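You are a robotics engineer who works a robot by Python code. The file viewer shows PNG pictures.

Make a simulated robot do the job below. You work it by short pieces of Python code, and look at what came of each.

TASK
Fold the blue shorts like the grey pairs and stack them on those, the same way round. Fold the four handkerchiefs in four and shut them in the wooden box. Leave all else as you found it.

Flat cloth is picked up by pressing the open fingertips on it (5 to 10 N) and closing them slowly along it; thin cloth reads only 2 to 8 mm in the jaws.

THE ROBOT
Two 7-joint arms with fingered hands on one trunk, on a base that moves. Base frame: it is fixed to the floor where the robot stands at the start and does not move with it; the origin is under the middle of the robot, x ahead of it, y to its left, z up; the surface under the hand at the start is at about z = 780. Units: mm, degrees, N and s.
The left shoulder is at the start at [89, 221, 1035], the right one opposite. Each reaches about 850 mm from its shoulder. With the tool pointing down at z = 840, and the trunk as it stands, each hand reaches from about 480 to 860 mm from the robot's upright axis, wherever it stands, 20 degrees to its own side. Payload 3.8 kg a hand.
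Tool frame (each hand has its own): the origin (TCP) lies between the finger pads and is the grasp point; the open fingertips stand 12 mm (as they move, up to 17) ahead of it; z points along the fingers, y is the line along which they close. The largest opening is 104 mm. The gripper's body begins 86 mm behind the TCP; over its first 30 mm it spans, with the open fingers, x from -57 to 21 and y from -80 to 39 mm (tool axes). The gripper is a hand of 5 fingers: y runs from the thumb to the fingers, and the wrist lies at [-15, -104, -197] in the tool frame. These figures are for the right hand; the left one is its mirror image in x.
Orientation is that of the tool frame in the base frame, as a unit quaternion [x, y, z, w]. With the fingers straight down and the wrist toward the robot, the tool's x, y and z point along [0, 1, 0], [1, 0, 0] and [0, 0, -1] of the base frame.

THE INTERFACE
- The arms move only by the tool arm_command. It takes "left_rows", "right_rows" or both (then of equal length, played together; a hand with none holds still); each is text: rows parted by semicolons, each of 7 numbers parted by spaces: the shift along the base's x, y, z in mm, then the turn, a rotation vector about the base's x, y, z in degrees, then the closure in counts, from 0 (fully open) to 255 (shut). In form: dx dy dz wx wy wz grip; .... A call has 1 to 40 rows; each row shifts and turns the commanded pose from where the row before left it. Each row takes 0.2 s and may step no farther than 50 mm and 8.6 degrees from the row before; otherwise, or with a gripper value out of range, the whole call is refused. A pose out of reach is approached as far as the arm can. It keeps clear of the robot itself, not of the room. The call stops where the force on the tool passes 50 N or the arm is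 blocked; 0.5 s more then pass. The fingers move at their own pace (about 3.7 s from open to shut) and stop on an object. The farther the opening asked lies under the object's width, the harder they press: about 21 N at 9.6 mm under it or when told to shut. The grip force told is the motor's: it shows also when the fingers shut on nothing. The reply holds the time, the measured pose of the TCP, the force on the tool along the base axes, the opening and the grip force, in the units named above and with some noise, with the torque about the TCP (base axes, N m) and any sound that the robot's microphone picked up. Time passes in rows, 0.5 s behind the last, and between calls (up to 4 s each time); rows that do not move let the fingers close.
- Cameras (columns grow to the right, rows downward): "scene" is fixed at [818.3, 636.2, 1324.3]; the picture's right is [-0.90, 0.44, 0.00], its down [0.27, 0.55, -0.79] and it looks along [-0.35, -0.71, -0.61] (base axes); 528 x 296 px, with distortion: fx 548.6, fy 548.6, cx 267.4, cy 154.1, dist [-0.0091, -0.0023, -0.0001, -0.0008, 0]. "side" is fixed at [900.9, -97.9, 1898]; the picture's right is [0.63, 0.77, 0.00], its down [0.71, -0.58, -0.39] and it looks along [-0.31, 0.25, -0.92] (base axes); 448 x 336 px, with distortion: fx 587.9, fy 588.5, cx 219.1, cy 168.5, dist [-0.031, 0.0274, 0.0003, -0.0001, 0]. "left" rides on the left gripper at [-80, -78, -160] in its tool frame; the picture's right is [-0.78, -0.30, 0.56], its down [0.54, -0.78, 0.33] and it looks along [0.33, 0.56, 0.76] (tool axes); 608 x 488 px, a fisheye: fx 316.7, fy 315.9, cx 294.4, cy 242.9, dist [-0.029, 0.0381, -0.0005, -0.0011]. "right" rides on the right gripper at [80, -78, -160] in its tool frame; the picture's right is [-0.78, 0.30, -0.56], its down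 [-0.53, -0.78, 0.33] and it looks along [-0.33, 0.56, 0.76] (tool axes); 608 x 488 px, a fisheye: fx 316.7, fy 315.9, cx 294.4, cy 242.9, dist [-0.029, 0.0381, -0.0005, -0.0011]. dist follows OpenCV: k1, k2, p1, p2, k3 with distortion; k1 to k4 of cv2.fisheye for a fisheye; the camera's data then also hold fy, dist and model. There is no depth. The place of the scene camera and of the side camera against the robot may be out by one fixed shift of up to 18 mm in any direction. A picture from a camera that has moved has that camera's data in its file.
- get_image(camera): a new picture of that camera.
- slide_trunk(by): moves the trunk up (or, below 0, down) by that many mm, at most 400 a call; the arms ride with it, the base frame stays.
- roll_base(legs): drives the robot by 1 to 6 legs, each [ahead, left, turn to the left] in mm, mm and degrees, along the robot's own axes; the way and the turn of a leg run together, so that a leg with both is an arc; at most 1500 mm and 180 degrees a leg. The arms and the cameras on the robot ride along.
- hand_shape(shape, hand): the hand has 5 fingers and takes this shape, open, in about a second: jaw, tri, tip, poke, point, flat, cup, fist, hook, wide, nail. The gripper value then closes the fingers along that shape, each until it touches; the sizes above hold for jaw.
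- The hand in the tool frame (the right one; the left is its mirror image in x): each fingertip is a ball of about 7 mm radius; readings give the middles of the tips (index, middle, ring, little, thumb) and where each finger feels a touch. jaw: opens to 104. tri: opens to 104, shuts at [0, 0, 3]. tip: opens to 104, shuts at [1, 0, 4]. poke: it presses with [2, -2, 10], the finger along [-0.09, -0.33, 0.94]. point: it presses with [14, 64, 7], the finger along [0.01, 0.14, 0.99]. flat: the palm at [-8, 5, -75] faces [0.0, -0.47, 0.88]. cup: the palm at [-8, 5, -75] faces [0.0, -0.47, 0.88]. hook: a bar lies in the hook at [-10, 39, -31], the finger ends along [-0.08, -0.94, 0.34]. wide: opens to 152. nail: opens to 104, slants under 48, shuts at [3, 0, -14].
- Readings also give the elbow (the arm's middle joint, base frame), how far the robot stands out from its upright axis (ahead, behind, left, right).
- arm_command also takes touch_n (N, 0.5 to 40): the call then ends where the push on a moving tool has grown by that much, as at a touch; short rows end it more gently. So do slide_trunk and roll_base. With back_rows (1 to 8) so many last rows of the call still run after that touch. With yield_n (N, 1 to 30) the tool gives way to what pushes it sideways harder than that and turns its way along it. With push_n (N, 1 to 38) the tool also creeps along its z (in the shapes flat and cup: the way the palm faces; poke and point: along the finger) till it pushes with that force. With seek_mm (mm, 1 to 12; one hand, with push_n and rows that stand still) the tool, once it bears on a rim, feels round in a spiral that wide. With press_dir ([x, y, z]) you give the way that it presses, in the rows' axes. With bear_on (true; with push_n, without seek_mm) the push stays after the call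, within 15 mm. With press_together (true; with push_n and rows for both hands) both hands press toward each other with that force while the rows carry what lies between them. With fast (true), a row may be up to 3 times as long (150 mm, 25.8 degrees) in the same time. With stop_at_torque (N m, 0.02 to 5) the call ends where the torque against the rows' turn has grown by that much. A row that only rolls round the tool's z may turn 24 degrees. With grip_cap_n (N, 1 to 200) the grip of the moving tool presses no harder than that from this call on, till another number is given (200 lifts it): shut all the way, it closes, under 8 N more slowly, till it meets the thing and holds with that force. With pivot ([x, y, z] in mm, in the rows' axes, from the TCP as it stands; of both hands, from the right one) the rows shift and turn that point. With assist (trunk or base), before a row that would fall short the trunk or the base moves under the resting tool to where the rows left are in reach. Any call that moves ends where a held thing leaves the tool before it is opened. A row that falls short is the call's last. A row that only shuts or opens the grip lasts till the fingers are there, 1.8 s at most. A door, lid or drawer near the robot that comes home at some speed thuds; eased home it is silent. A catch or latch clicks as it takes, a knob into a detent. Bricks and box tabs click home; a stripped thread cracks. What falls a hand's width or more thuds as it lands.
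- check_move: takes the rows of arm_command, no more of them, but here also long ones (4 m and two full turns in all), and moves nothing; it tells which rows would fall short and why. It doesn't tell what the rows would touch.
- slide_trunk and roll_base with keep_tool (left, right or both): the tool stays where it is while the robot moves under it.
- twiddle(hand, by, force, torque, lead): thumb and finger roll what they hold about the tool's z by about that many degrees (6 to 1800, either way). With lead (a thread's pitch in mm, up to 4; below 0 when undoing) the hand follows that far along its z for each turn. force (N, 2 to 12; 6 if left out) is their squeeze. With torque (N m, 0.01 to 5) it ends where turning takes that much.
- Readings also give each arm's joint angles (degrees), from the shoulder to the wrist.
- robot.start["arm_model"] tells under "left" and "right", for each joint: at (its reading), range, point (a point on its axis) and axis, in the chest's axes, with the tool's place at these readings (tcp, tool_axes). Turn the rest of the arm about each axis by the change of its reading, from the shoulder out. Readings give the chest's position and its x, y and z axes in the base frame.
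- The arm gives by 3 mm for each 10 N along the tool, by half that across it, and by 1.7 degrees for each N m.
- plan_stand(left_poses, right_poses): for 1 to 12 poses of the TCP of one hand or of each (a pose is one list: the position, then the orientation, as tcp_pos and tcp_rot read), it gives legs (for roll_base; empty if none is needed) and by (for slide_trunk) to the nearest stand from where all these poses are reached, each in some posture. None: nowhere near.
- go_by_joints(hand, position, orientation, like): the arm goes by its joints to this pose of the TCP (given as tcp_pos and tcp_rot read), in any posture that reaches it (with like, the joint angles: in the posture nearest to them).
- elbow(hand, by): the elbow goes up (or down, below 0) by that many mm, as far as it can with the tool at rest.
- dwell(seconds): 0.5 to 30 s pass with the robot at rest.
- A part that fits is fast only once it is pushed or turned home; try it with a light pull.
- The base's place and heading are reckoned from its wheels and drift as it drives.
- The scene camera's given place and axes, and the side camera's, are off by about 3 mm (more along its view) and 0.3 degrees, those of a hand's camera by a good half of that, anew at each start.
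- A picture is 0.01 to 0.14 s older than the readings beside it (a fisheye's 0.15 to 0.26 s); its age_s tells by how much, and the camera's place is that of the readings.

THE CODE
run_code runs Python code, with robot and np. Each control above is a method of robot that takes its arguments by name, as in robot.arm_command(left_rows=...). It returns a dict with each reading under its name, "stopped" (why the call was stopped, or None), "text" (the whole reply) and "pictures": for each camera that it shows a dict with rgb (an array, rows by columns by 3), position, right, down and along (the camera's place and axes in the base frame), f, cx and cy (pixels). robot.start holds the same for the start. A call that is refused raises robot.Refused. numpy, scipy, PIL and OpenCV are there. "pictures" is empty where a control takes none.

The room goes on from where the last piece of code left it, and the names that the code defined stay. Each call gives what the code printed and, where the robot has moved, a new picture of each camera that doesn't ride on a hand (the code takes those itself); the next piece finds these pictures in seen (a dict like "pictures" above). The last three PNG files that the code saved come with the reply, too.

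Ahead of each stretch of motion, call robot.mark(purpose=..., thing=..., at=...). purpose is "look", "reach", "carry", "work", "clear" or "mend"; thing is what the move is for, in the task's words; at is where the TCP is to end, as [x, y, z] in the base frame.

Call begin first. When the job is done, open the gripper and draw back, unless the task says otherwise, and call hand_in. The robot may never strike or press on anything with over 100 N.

Request:
begin()

```text
The code runs in /workdir/runs/start0.
t: 0.0
left_tcp_pos: [497.5, 322.0, 973.9]
left_tcp_rot: [0.704, 0.71, 0.002, -0.001]
left_wrist_force: [0.0, 0.0, 0.0]
left_wrist_torque: [0.0, 0.0, 0.0]
left_width: 103.7
left_gripper_force: 0.0
left_shape: jaw
left_fingertips: [[-6.2, 58.1, 2.5], [11.8, 58.7, 4.3], [27.2, 59.8, 0.0], [42.9, 56.8, -19.1], [0.2, -59.0, 1.7]]
left_joint angles: [57.9, 70.6, -10.2, 122.5, 70.5, -96.3, 34.2]
left_elbow: [179.0, 494.9, 979.2]
right_tcp_pos: [483.7, -147.6, 875.4]
right_tcp_rot: [0.705, 0.709, 0.002, 0.002]
right_wrist_force: [0.0, 0.0, 0.0]
right_wrist_torque: [0.0, 0.0, 0.0]
right_width: 103.7
right_gripper_force: 0.1
right_shape: jaw
right_fingertips: [[6.9, 58.1, 2.2], [-10.9, 58.8, 4.3], [-27.3, 59.0, 0.0], [-42.9, 56.6, -18.6], [-0.2, -59.4, 1.9]]
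right_joint angles: [72.3, 53.5, -47.6, 134.4, 49.5, -98.2, 62.1]
right_elbow: [259.1, -442.9, 945.1]
trunk travel left (down, up): [-127.0, 329.0]
robot x, y, heading: [0.6, -1.3, 0.0]
stands out: [570.0, 320.0, 570.0, 520.0]
chest position: [51.0, 0.0, 1046.0]
chest axes: [[0.9604, 0.0, -0.2787], [0.0, 1.0, 0.0], [0.2787, 0.0, 0.9604]]
at 0 s; pictures: scene, side
```

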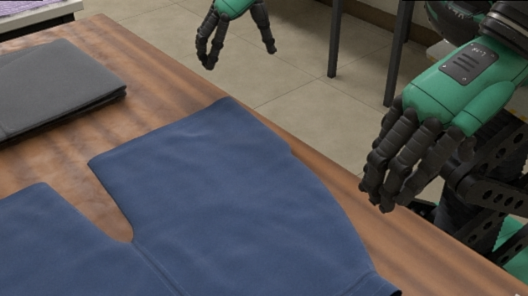

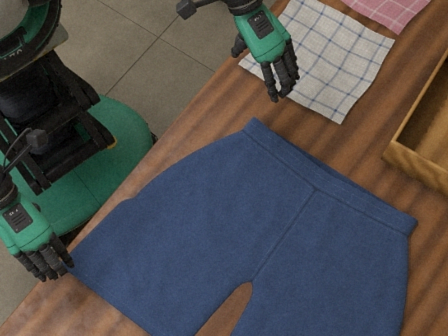

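```python
from PIL import Image
import cv2, os, json
print(robot.start.keys())
print(robot.start['arm_model'])
P={}
for c in ['left','right','scene','side']:
    r=robot.get_image(camera=c)
    p=r['pictures'][c]; P[c]=p
    print(c,{k:v for k,v in p.items() if k!='rgb'})
def save(p,name,s=2):
    im=Image.fromarray(np.asarray(p['rgb'] if isinstance(p,dict) else p).astype(np.uint8)); im=im.resize((int(im.width*s),int(im.height*s)),Image.LANCZOS); im.save(name)
save(P['side'],'side.png',2.5);save(P['left'],'l.png');save(P['right'],'r.png')
```

```text
dict_keys(['stopped', 'text', 't', 'left_tcp_pos', 'left_tcp_rot', 'left_wrist_force', 'left_wrist_torque', 'left_width', 'left_gripper_force', 'left_shape', 'left_fingertips', 'left_joint angles', 'left_elbow', 'right_tcp_pos', 'right_tcp_rot', 'right_wrist_force', 'right_wrist_torque', 'right_width', 'right_gripper_force', 'right_shape', 'right_fingertips', 'right_joint angles', 'right_elbow', 'trunk travel left (down, up)', 'robot x, y, heading', 'stands out', 'chest position', 'chest axes', 'pictures', 'arm_model'])
{'left': {'at': [57.94, 70.64, -10.16, 122.5, 70.52, -96.34, 34.16], 'range': [[-66.0, 170.0], [-23.0, 147.0], [-147.0, 147.0], [2.0, 144.0], [-164.0, 164.0], [-115.0, 115.0], [-172.0, 172.0]], 'point': [[39.6, 152.0, 0.2], [39.6, 221.1, 0.2], [64.2, 303.7, -15.2], [141.3, 494.8, -29.1], [201.7, 459.1, 54.4], [292.8, 335.0, 215.8], [336.9, 335.5, 182.9]], 'axis': [[0.0, -1.0, 0.0], [0.5306, 0.0, 0.8477], [-0.2809, -0.9435, 0.1758], [0.6937, -0.3262, -0.6422], [-0.4084, 0.5563, -0.7237], [-0.3281, -0.8293, -0.4523], [-0.8015, -0.009, 0.5979]], 'slides': [False, False, False, False, False, False, False], 'tcp': [448.5, 321.9, 55.7], 'tool_axes': [[-0.0092, 1.0, 0.0027], [0.9599, 0.0081, 0.2803], [0.2803, 0.0052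, -0.9599]]}, 'right': {'at': [72.31, 53.53, -47.62, 134.36, 49.54, -98.23, 62.13], 'range': [[-66.0, 170.0], [-23.0, 147.0], [-147.0, 147.0], [2.0, 144.0], [-164.0, 164.0], [-115.0, 115.0], [-172.0, 172.0]], 'point': [[39.6, -152.1, 0.2], [39.6, -221.1, 0.2], [89.3, -291.6, -15.6], [227.8, -443.0, -38.9], [272.0, -359.0, 14.8], [306.6, -163.5, 116.6], [350.8, -163.3, 83.9]], 'axis': [[0.0, -1.0, 0.0], [-0.3036, 0.0, -0.9528], [0.5664, -0.8041, -0.1805], [-0.2922, -0.4007, 0.8684], [0.155, 0.8762, 0.4564], [0.5284, -0.4639, 0.7111], [0.804, 0.0042, -0.5947]], 'slides': [False, False, False, False, False, False, False], 'tcp': [462.7, -147.8, -42.9], 'tool_axes': [[-0.0058, 1.0, -0.0008], [0.9587, 0.0058, 0.2842], [0.2842, 0.0009, -0.9588]]}}
left {'position': array([ 419.2,  239.8, 1133.8]), 'right': array([-0.2884, -0.776 , -0.5609]), 'down': array([-0.7805,  0.5299, -0.3318]), 'along': array([ 0.5547,  0.3422, -0.7585]), 'f': 316.7, 'cx': 294.4, 'cy': 242.9, 'fy': 315.9, 'dist': array([-0.029 ,  0.0381, -0.0005, -0.0011]), 'model': 'fisheye', 'age_s': 0.233}
right {'position': array([ 406. ,  -68. , 1035.9]), 'right': array([ 0.2972, -0.7745,  0.5584]), 'down': array([-0.7715, -0.5393, -0.3374]), 'along': array([ 0.5625, -0.3306, -0.7579]), 'f': 316.7, 'cx': 294.4, 'cy': 242.9, 'fy': 315.9, 'dist': array([-0.029 ,  0.0381, -0.0005, -0.0011]), 'model': 'fisheye', 'age_s': 0.229}
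scene {'position': array([ 818.3,  636.2, 1324.3]), 'right': array([-0.8957,  0.4446,  0.    ]), 'down': array([ 0.2734,  0.5508, -0.7886]), 'along': array([-0.3506, -0.7063, -0.615 ]), 'f': 548.6, 'cx': 267.4, 'cy': 154.1, 'fy': 548.6, 'dist': array([-0.0091, -0.0023, -0.0001, -0.0008,  0.    ]), 'model': 'radial', 'age_s': 0.087}
side {'position': array([ 900.9,  -97.9, 1898. ]), 'right': array([0.6335, 0.7738, 0.    ]), 'down': array([ 0.7109, -0.582 , -0.3947]), 'along': array([-0.3054,  0.2501, -0.9188]), 'f': 587.9, 'cx': 219.1, 'cy': 168.5, 'fy': 588.5, 'dist': array([-0.031 ,  0.0274,  0.0003, -0.0001,  0.    ]), 'model': 'radial', 'age_s': 0.11}
at 0 s; pictures: side.png, l.png, r.png
```

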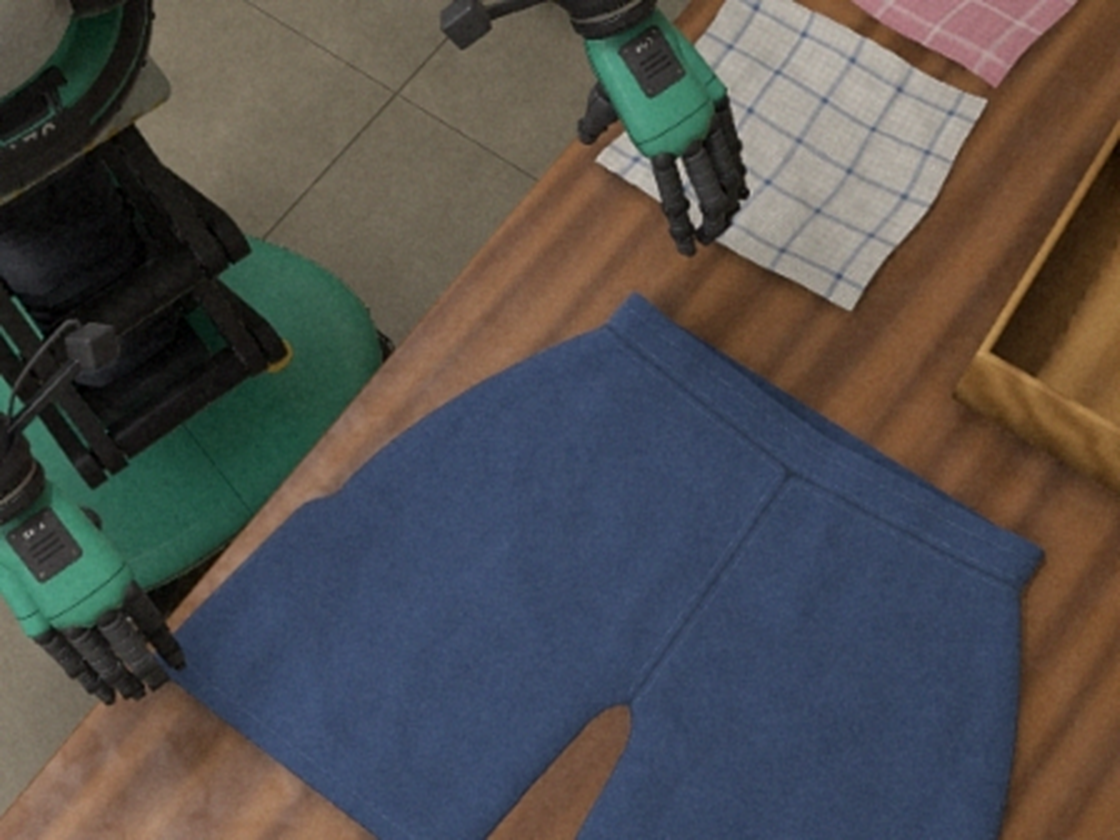

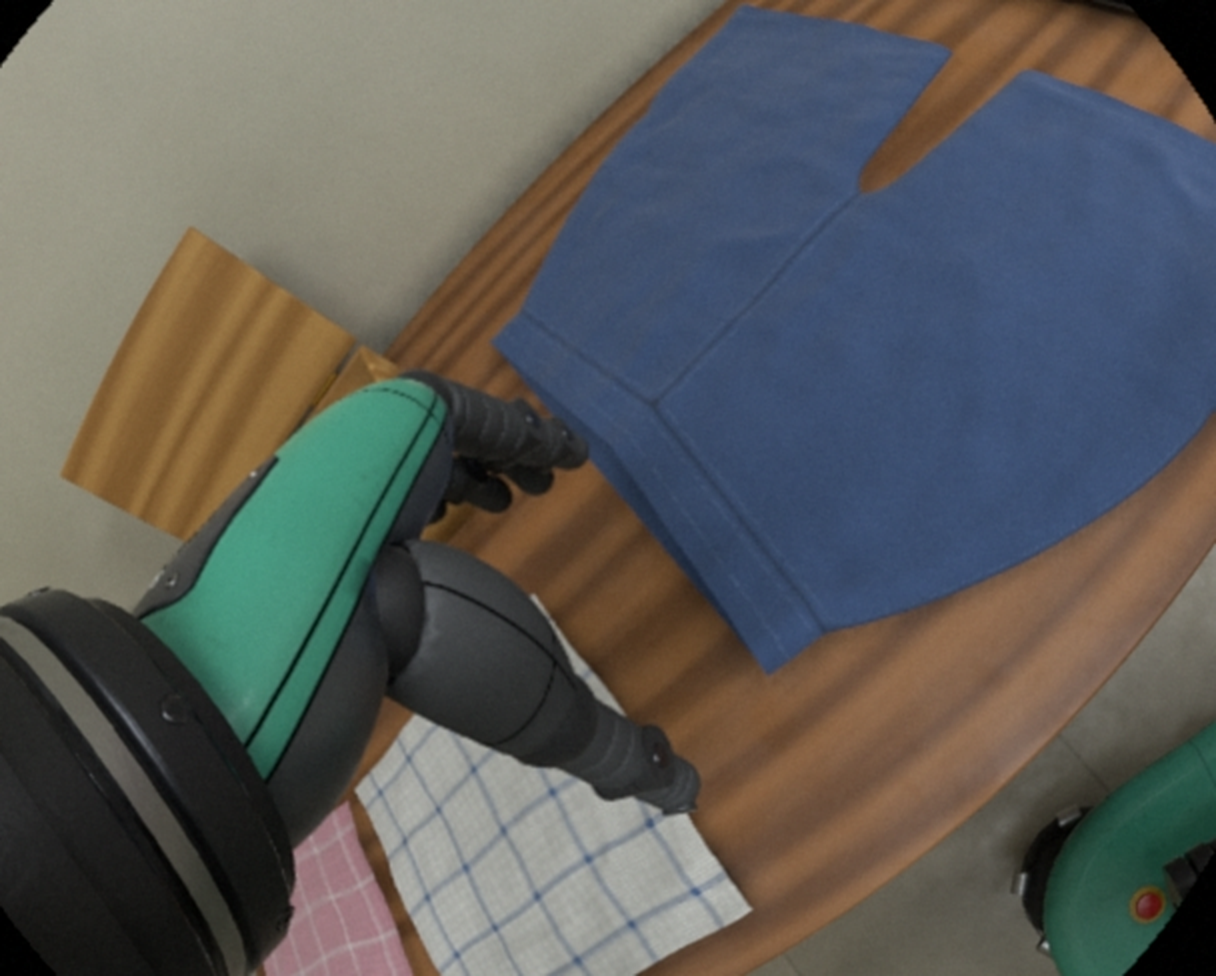

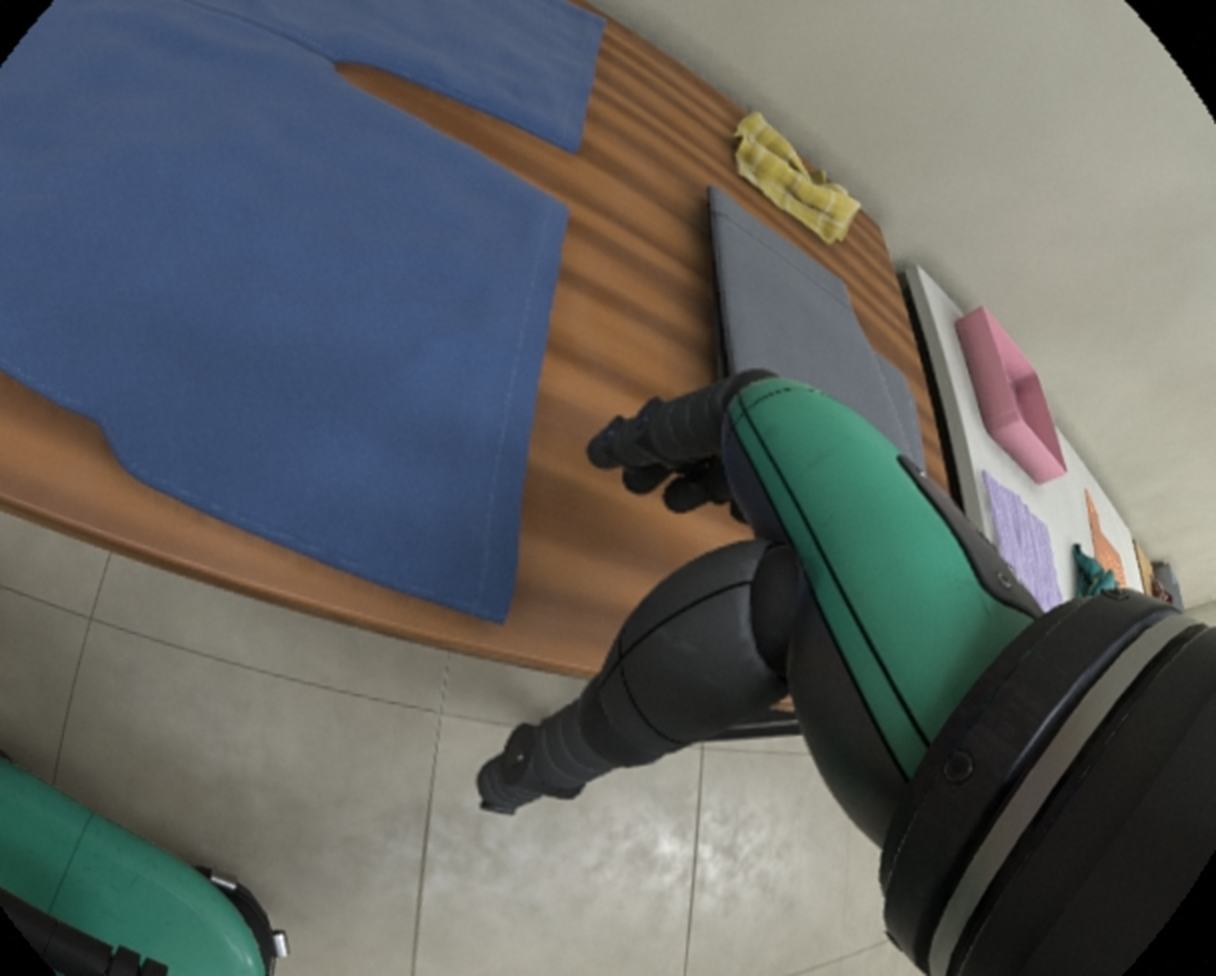

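```python
from scipy.spatial.transform import Rotation as Rot
np.set_printoptions(precision=1,suppress=True,linewidth=160)
def proj(p,X):
    X=np.asarray(X,float); d=X-p['position']
    x=d@p['right'];y=d@p['down'];z=d@p['along']
    k=p['dist']
    if p['model']=='fisheye':
        r=np.hypot(x,y)+1e-9; th=np.arctan2(r,z)
        td=th*(1+k[0]*th**2+k[1]*th**4+k[2]*th**6+k[3]*th**8)
        u=p['f']*td*x/r+p['cx']; v=p['fy']*td*y/r+p['cy']
        ok=th<1.25
    else:
        zz=np.where(z>1,z,1); a=x/zz;b=y/zz;r2=a*a+b*b
        s=1+k[0]*r2+k[1]*r2**2+k[4]*r2**3
        u=p['f']*(a*s+2*k[2]*a*b+k[3]*(r2+2*a*a))+p['cx']; v=p['fy']*(b*s+k[2]*(r2+2*b*b)+2*k[3]*a*b)+p['cy']
        ok=(z>1)&(r2<1)
    return np.stack([np.where(ok,u,-99),np.where(ok,v,-99)],-1)
def ray(p,u,v):
    K=np.array([[p['f'],0,p['cx']],[0,p['fy'],p['cy']],[0,0,1.]])
    pt=np.array([[[u,v]]],float)
    if p['model']=='fisheye': a=cv2.fisheye.undistortPoints(pt,K,np.array(p['dist'],float))[0,0]
    else: a=cv2.undistortPoints(pt,K,np.array(p['dist'],float))[0,0]
    d=a[0]*p['right']+a[1]*p['down']+p['along']; return d/np.linalg.norm(d)
def unproj(p,u,v,z=780):
    d=ray(p,u,v); t=(z-p['position'][2])/d[2]; return p['position']+t*d
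def tri(obs):
    A=np.zeros((3,3));b=np.zeros(3)
    for p,u,v in obs:
        d=ray(p,u,v);M=np.eye(3)-np.outer(d,d);A+=M;b+=M@p['position']
    X=np.linalg.solve(A,b)
    return X,[float(np.linalg.norm(np.cross(X-p['position'],ray(p,u,v)))) for p,u,v in obs]
def ortho(p,xr,yr,z=780,s=1.0,grid=100,gain=1.0):
    # picture: up = +x, left = +y
    xs=np.arange(xr[1],xr[0],-1/s); ys=np.arange(yr[1],yr[0],-1/s)
    Y,X=np.meshgrid(ys,xs); G=np.stack([X,Y,np.full_like(X,z)],-1)
    uv=proj(p,G).astype(np.float32)
    im=cv2.remap(np.asarray(p['rgb']).astype(np.uint8),uv[...,0],uv[...,1],cv2.INTER_CUBIC)
    im=np.clip(im.astype(float)*gain,0,255).astype(np.uint8)
    if grid:
        ov=im.copy()
        for x in range(int(np.ceil(xr[0]/grid)*grid),int(xr[1])+1,grid):
            r=int(round((xr[1]-x)*s)); cv2.line(ov,(0,r),(im.shape[1],r),(255,255,0),1)
        for y in range(int(np.ceil(yr[0]/grid)*grid),int(yr[1])+1,grid):
            c=int(round((yr[1]-y)*s)); cv2.line(ov,(c,0),(c,im.shape[0]),(255,255,0),1)
        im=cv2.addWeighted(ov,0.3,im,0.7,0)
        for x in range(int(np.ceil(xr[0]/grid)*grid),int(xr[1])+1,grid):
            r=int(round((xr[1]-x)*s)); cv2.putText(im,str(x),(2,r-2),0,0.4,(255,255,0),1)
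        for y in range(int(np.ceil(yr[0]/grid)*grid),int(yr[1])+1,grid):
            c=int(round((yr[1]-y)*s)); cv2.putText(im,str(y),(c+2,12),0,0.4,(255,255,0),1)
    return im
def sv(im,name): Image.fromarray(im).save(name)
P0=dict(P)
sv(np.vstack([ortho(P['side'],(350,1200),(-750,850),s=0.8),ortho(P['scene'],(350,1200),(-750,850),s=0.8)]),'o1.png')
sv(np.vstack([ortho(P['left'],(350,1200),(-750,850),s=0.8),ortho(P['right'],(350,1200),(-750,850),s=0.8)]),'o2.png')
save(P['scene'],'scene.png',3)
```

```text
at 0 s; pictures: o1.png, o2.png, scene.png
```

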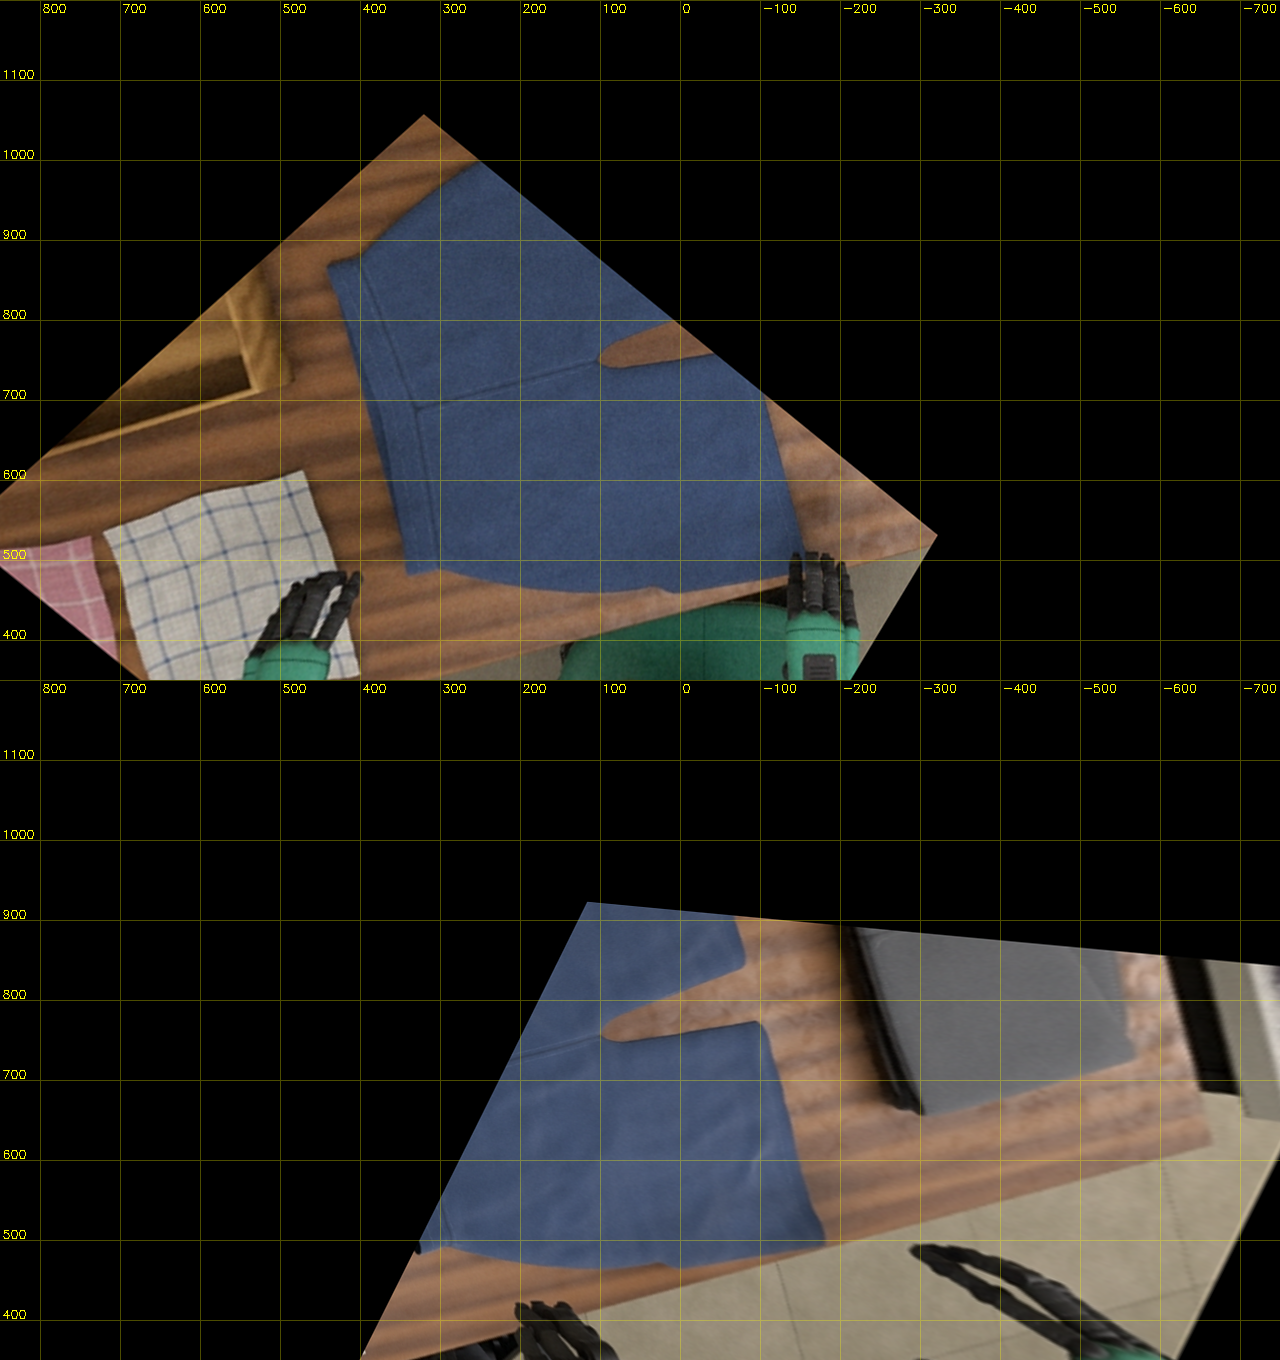

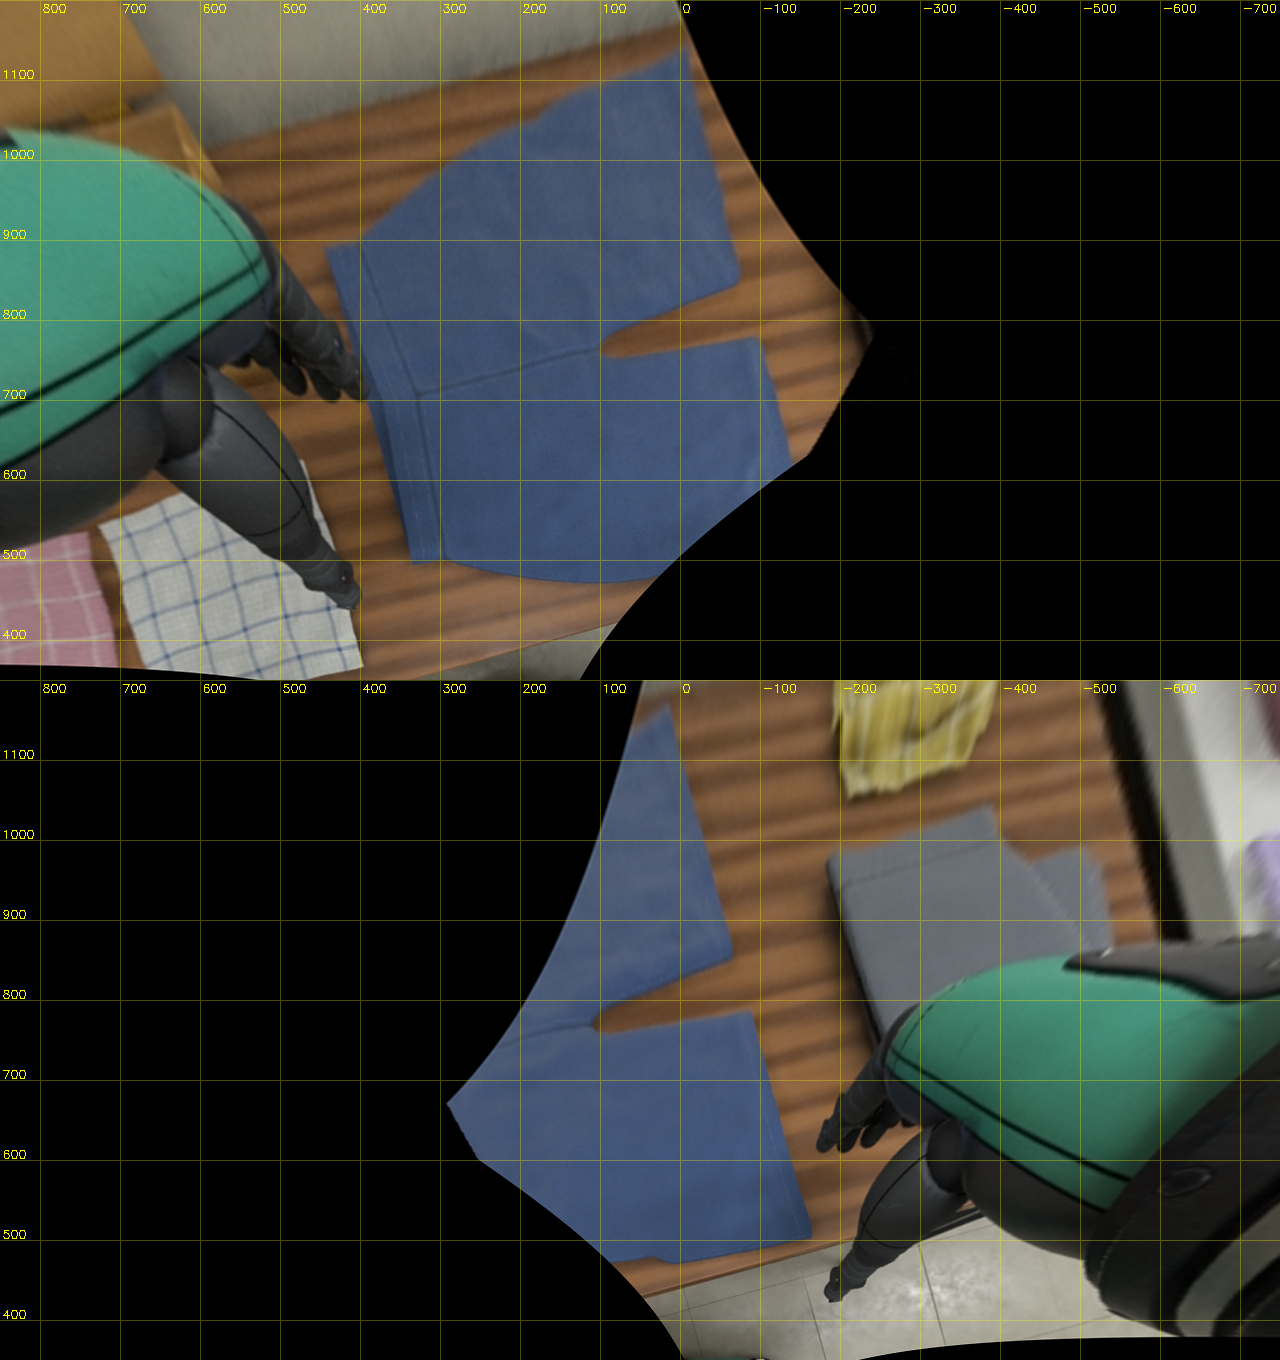

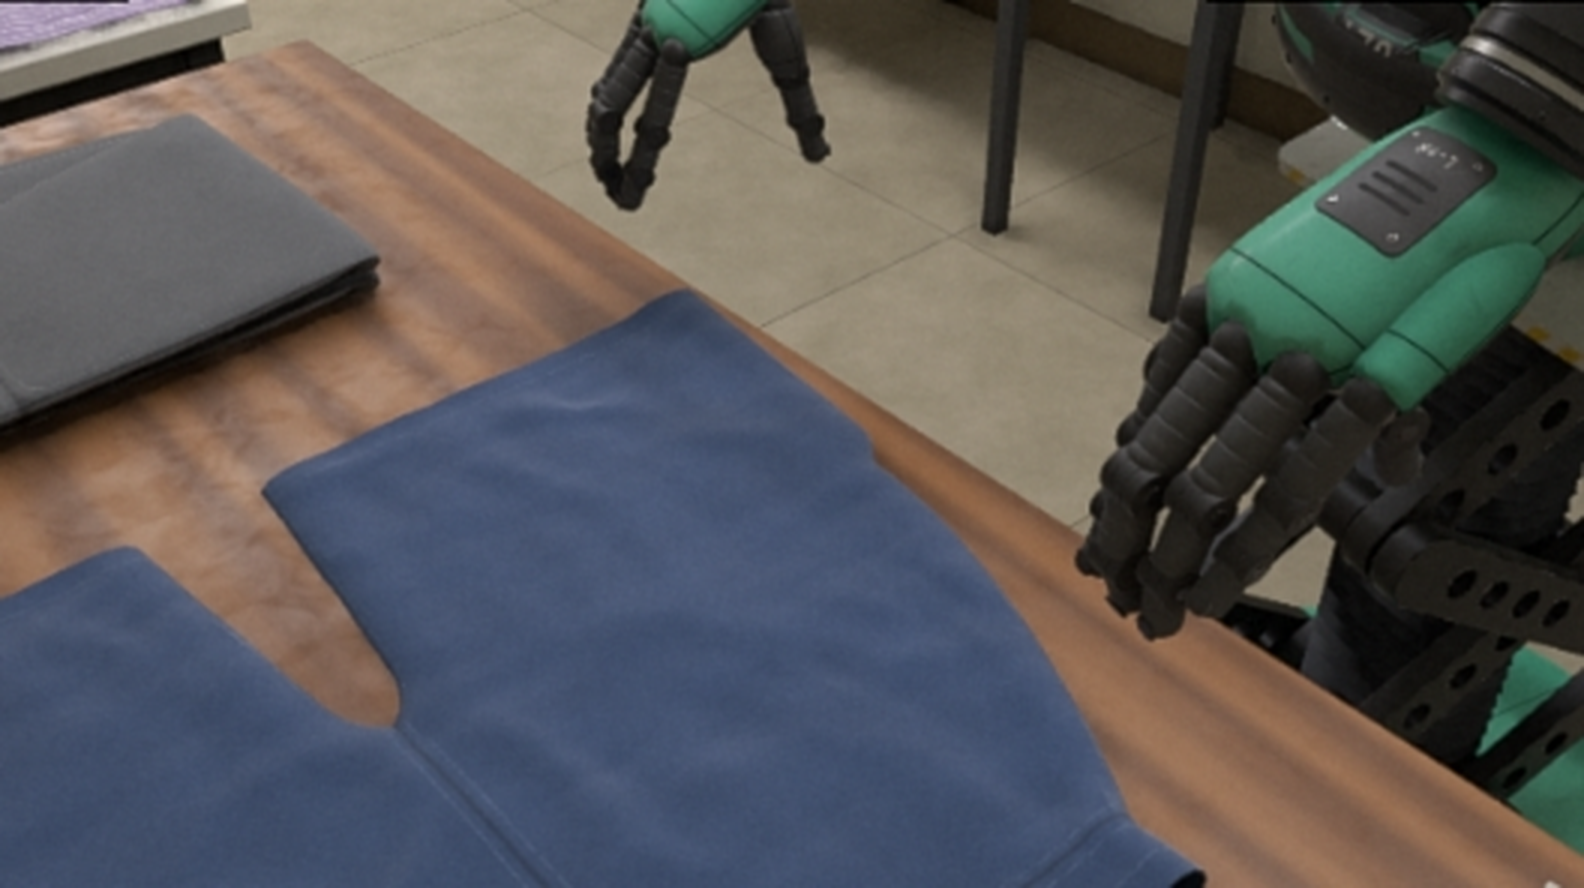

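```python
def avg_img(c,n=6):
    ims=[]
    for i in range(n):
        p=robot.get_image(camera=c)['pictures'][c]; ims.append(np.asarray(p['rgb']).astype(float))
    p=dict(p); p['rgb']=np.clip(np.mean(ims,0),0,255).astype(np.uint8); return p
def crop(p,box,s=5,gain=1.0,name=None,ticks=True):
    im=np.asarray(p['rgb'])[box[1]:box[3],box[0]:box[2]]
    im=cv2.resize(im,None,fx=s,fy=s,interpolation=cv2.INTER_CUBIC)
    im=np.clip(im.astype(float)*gain,0,255).astype(np.uint8)
    if ticks:
        for u in range((box[0]//20+1)*20,box[2],20):
            c=int((u-box[0]+.5)*s); cv2.line(im,(c,0),(c,8),(255,255,0),1); cv2.putText(im,str(u),(c-12,20),0,0.4,(255,255,0),1)
        for v in range((box[1]//20+1)*20,box[3],20):
            r=int((v-box[1]+.5)*s); cv2.line(im,(0,r),(8,r),(255,255,0),1); cv2.putText(im,str(v),(10,r+4),0,0.4,(255,255,0),1)
    if name: sv(im,name)
    return im
for c in P0: P0[c]=avg_img(c)
crop(P0['right'],(330,40,608,330),4,1.3,'a.png');crop(P0['scene'],(0,0,170,170),7,1.6,'b.png');crop(P0['left'],(0,90,320,488),3,1.2,'c.png')
```

```text
at 0 s; pictures: a.png, b.png, c.png
```

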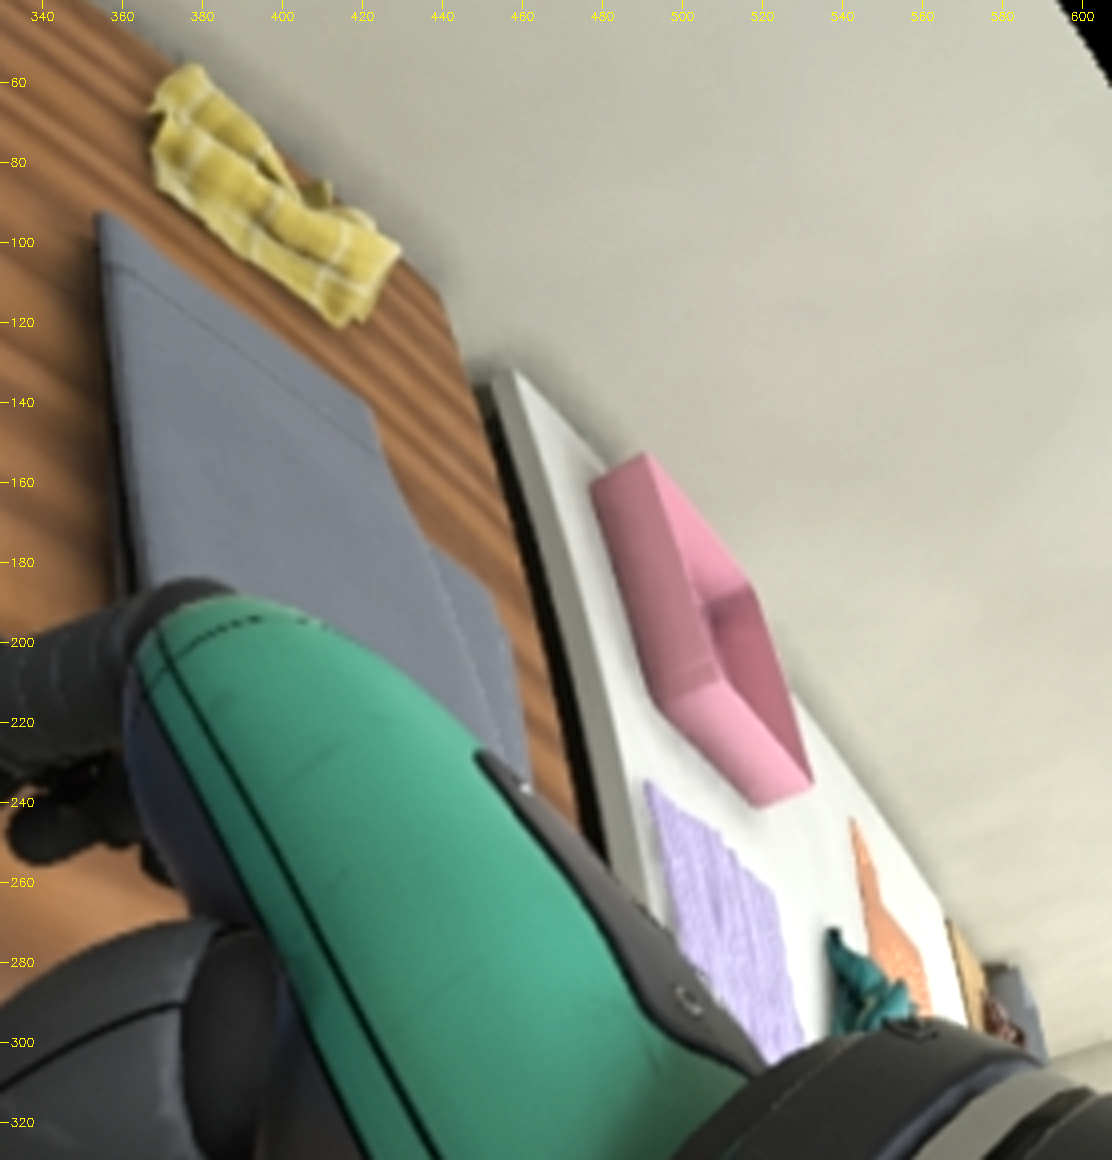

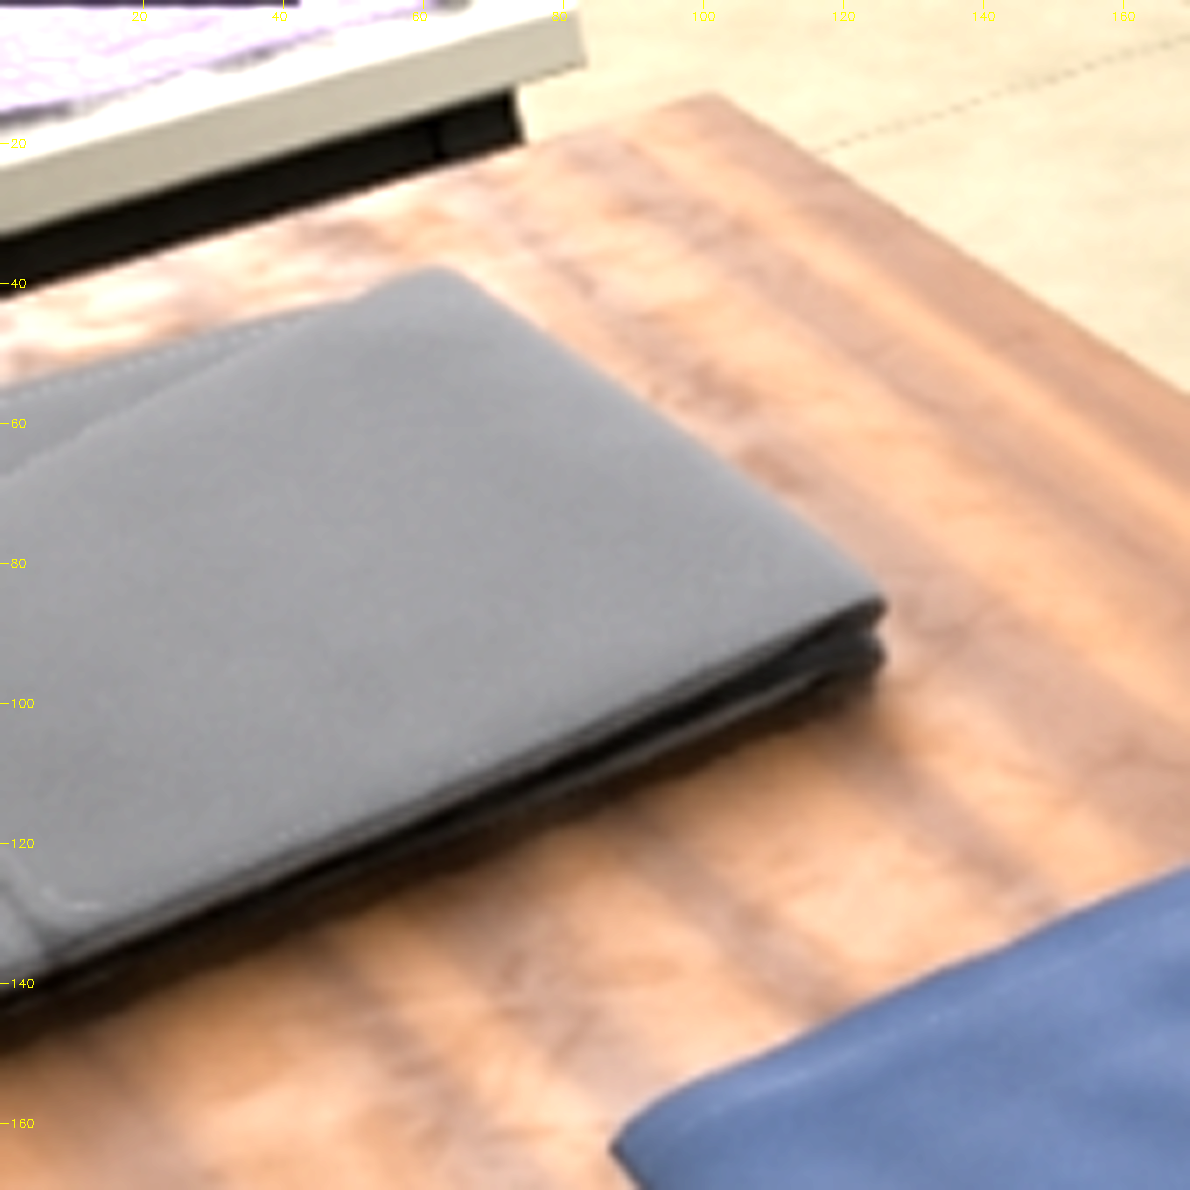

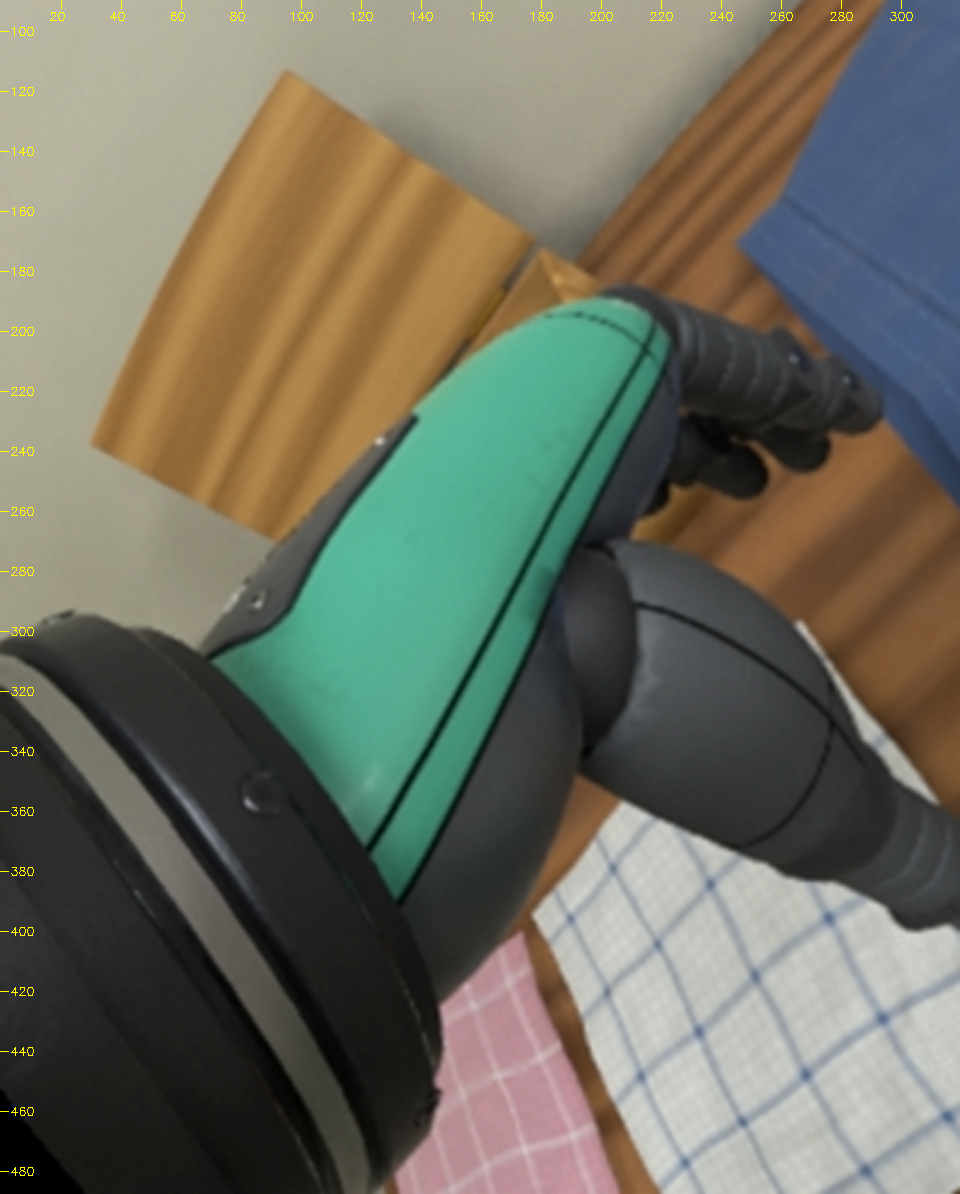

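```python
h=lambda u,v,s=2:((u+.5)/s-.5,(v+.5)/s-.5)
L,R,S,C=P0['left'],P0['right'],P0['side'],P0['scene']
pts={'crotch':dict(L=h(862,191),R=h(335,64),S=h(629,706,2.5),C=h(396,724,3)),
'nhi':dict(L=h(1025,69),R=h(569,208),C=h(262,490,3)),
'fhi':dict(L=h(951,47),R=h(579,153),C=h(135,546,3)),
'fho':dict(L=h(742,5),R=h(606,19)),
'nho':dict(R=h(504,623),C=h(688,288,3)),
'wc':dict(L=h(656,404),S=h(790,471,2.5)),
'wn':dict(L=h(770,673),S=h(635,292,2.5),C=h(1205,877,3)),
'wf':dict(L=h(494,342),S=h(1045,550,2.5)),
'hk1':dict(L=h(752,910),S=h(596,160,2.5)),
'hk2':dict(L=h(534,594),S=h(851,310,2.5)),
'hk3':dict(L=h(355,790),S=h(987,100,2.5)),
'pk':dict(L=h(348,801),S=h(997,88,2.5))}
cams=dict(L=L,R=R,S=S,C=C)
for k,o in pts.items():
    print(k,{c:unproj(cams[c],*uv,782)[:2] for c,uv in o.items()})
    if 'L' in o and 'R' in o: print('   tri',tri([(L,*o['L']),(R,*o['R'])]))
    if 'S' in o and 'C' in o: print('   triSC',tri([(S,*o['S']),(C,*o['C'])]))
# table edge
for c,uvs in dict(R=[h(0,511),h(300,611),h(590,678)],L=[h(640,975),h(1000,790),h(1215,545)],S=[h(0,810,2.5),h(400,345,2.5),h(580,140,2.5)],C=[h(308,40,3),h(1080,525,3),h(1583,845,3)]).items():
    q=np.array([unproj(cams[c],*uv,780)[:2] for uv in uvs]); d=q[-1]-q[0]; print(c,q,np.degrees(np.arctan(-d[0]/d[1])))
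```

```text
crotch {'L': array([761.4, 101.4]), 'R': array([764.6, 108.5]), 'S': array([751.4, 104.1]), 'C': array([755.5, 101.9])}
   tri (array([755.2, 104. , 788.5]), [0.11024174989129125, 0.11024174989135392])
   triSC (array([753.7, 103.7, 784.1]), [2.035888727524714, 2.0358887275246307])
nhi {'L': array([776.9, -94.8]), 'R': array([783.5, -87.9]), 'C': array([773.8, -92.5])}
   tri (array([768.6, -86.9, 791.1]), [0.7583326135039685, 0.7583326135039621])
fhi {'L': array([850.4, -75.6]), 'R': array([855.5, -68.2]), 'C': array([840.7, -75.5])}
   tri (array([840.1, -68.1, 790.5]), [0.1497101584211158, 0.14971015842115107])
fho {'L': array([1134.6,   -4.7]), 'R': array([1163.3,   14.5])}
   tri (array([1096.8,    7.9,  802.5]), [1.795846783980001, 1.7958467839799201])
nho {'R': array([ 503.8, -163.8]), 'C': array([ 494.5, -176.8])}
wc {'L': array([703.9, 326.1]), 'S': array([688.3, 330.8])}
wn {'L': array([494.6, 332.8]), 'S': array([483.1, 340.4]), 'C': array([484.4, 330.3])}
   triSC (array([488.5, 335.8, 791.8]), [1.7156454468923408, 1.7156454468925548])
wf {'L': array([882.8, 439.9]), 'S': array([867.4, 442.5])}
hk1 {'L': array([367.5, 395.2]), 'S': array([359.4, 400.5])}
hk2 {'L': array([623.7, 470.5]), 'S': array([613.3, 472.2])}
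hk3 {'L': array([541.9, 723.3]), 'S': array([536.3, 720. ])}
pk {'L': array([534.4, 737.6]), 'S': array([532.8, 736.8])}
R [[ 426.5   45.3]
 [ 462.7  -81.6]
 [ 501.1 -216.5]] 15.907249247716665
L [[343.8 482.9]
 [375.8 244.5]
 [421.5  78.9]] 10.891940237061592
S [[ 513.5 -310.2]
 [ 394.7  154. ]
 [ 333.   403.9]] 14.184721881374665
C [[ 618.4 -661.1]
 [ 403.6  120.4]
 [ 332.3  386.3]] 15.276891995402405
at 0 s; pictures: none, as the robot has not moved
```

```python
ANG=14.6
ca,sa=np.cos(np.radians(ANG)),np.sin(np.radians(ANG))
RT=np.array([[ca,-sa,0],[sa,ca,0],[0,0,1]])   # table->base
def B(u,v,z): return RT@np.array([u,v,z],float)
def T(X): return np.asarray(X,float)@RT
R0=np.array([[0,1,0],[1,0,0],[0,0,-1.]]).T
def ori(yaw=0,pitch=0,roll=0):
    # table frame: yaw about z; pitch>0 fingers point along tool +y (away from wrist); roll about the closing line
    return RT@Rot.from_euler('z',yaw,degrees=True).as_matrix()@Rot.from_euler('y',-pitch,degrees=True).as_matrix()@Rot.from_euler('x',roll,degrees=True).as_matrix()@R0
def quat(M): return Rot.from_matrix(M).as_quat()
def pose(u,v,z,*a): return [float(x) for x in list(B(u,v,z))+list(quat(ori(*a)))]
def orthoT(p,ur,vr,z=782,s=1.0,grid=50,gain=1.0):
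    q=dict(p)
    for k in ['position','right','down','along']: q[k]=T(p[k])
    return ortho(q,ur,vr,z,s,grid,gain)
print('plate',tri([(S,*h(170,88,2.5)),(C,*h(1280,158,3))]))
for z in (100,200,300): print('base front',z,unproj(S,*h(380,345,2.5),z),unproj(S,*h(245,237,2.5),z),unproj(S,*h(150,585,2.5),z))
for nm,lp,rp in [('far',[pose(935,170,790)],[pose(1055,-250,790)]),('near',[pose(585,170,810,0,30)],[pose(465,-250,810,0,30)]),('near0',[pose(585,170,810)],[pose(465,-250,810)])]:
    r=robot.plan_stand(left_poses=lp,right_poses=rp); print(nm,r['text'] if r else r)
print(r.keys())
sv(orthoT(R,(500,1200),(-850,-200),z=810,s=1.5,gain=1.3),'a.png');sv(orthoT(C,(500,1200),(-850,-200),z=810,s=1.5,gain=1.5),'b.png')
```

```text
plate (array([242.9,  89.5, 965.7]), [43.04470403094072, 43.04470403094087])
base front 100 [ 69.5 286.1 100. ] [-187.3  240.1  100. ] [ 156.3 -144.2  100. ]
base front 200 [115.8 264.8 200. ] [-126.8  221.3  200. ] [ 197.7 -141.7  200. ]
base front 300 [162.  243.4 300. ] [-66.3 202.5 300. ] [ 239.1 -139.1  300. ]
far legs: [[300.0, 150.0, 0.0], [0.0, 0.0, 30.0]]
by: 0.0
near legs: []
by: 0.0
near0 legs: []
by: 0.0
dict_keys(['stopped', 'text', 'legs', 'by', 'pictures'])
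at 0 s; pictures: scene, side, a.png, b.png
```

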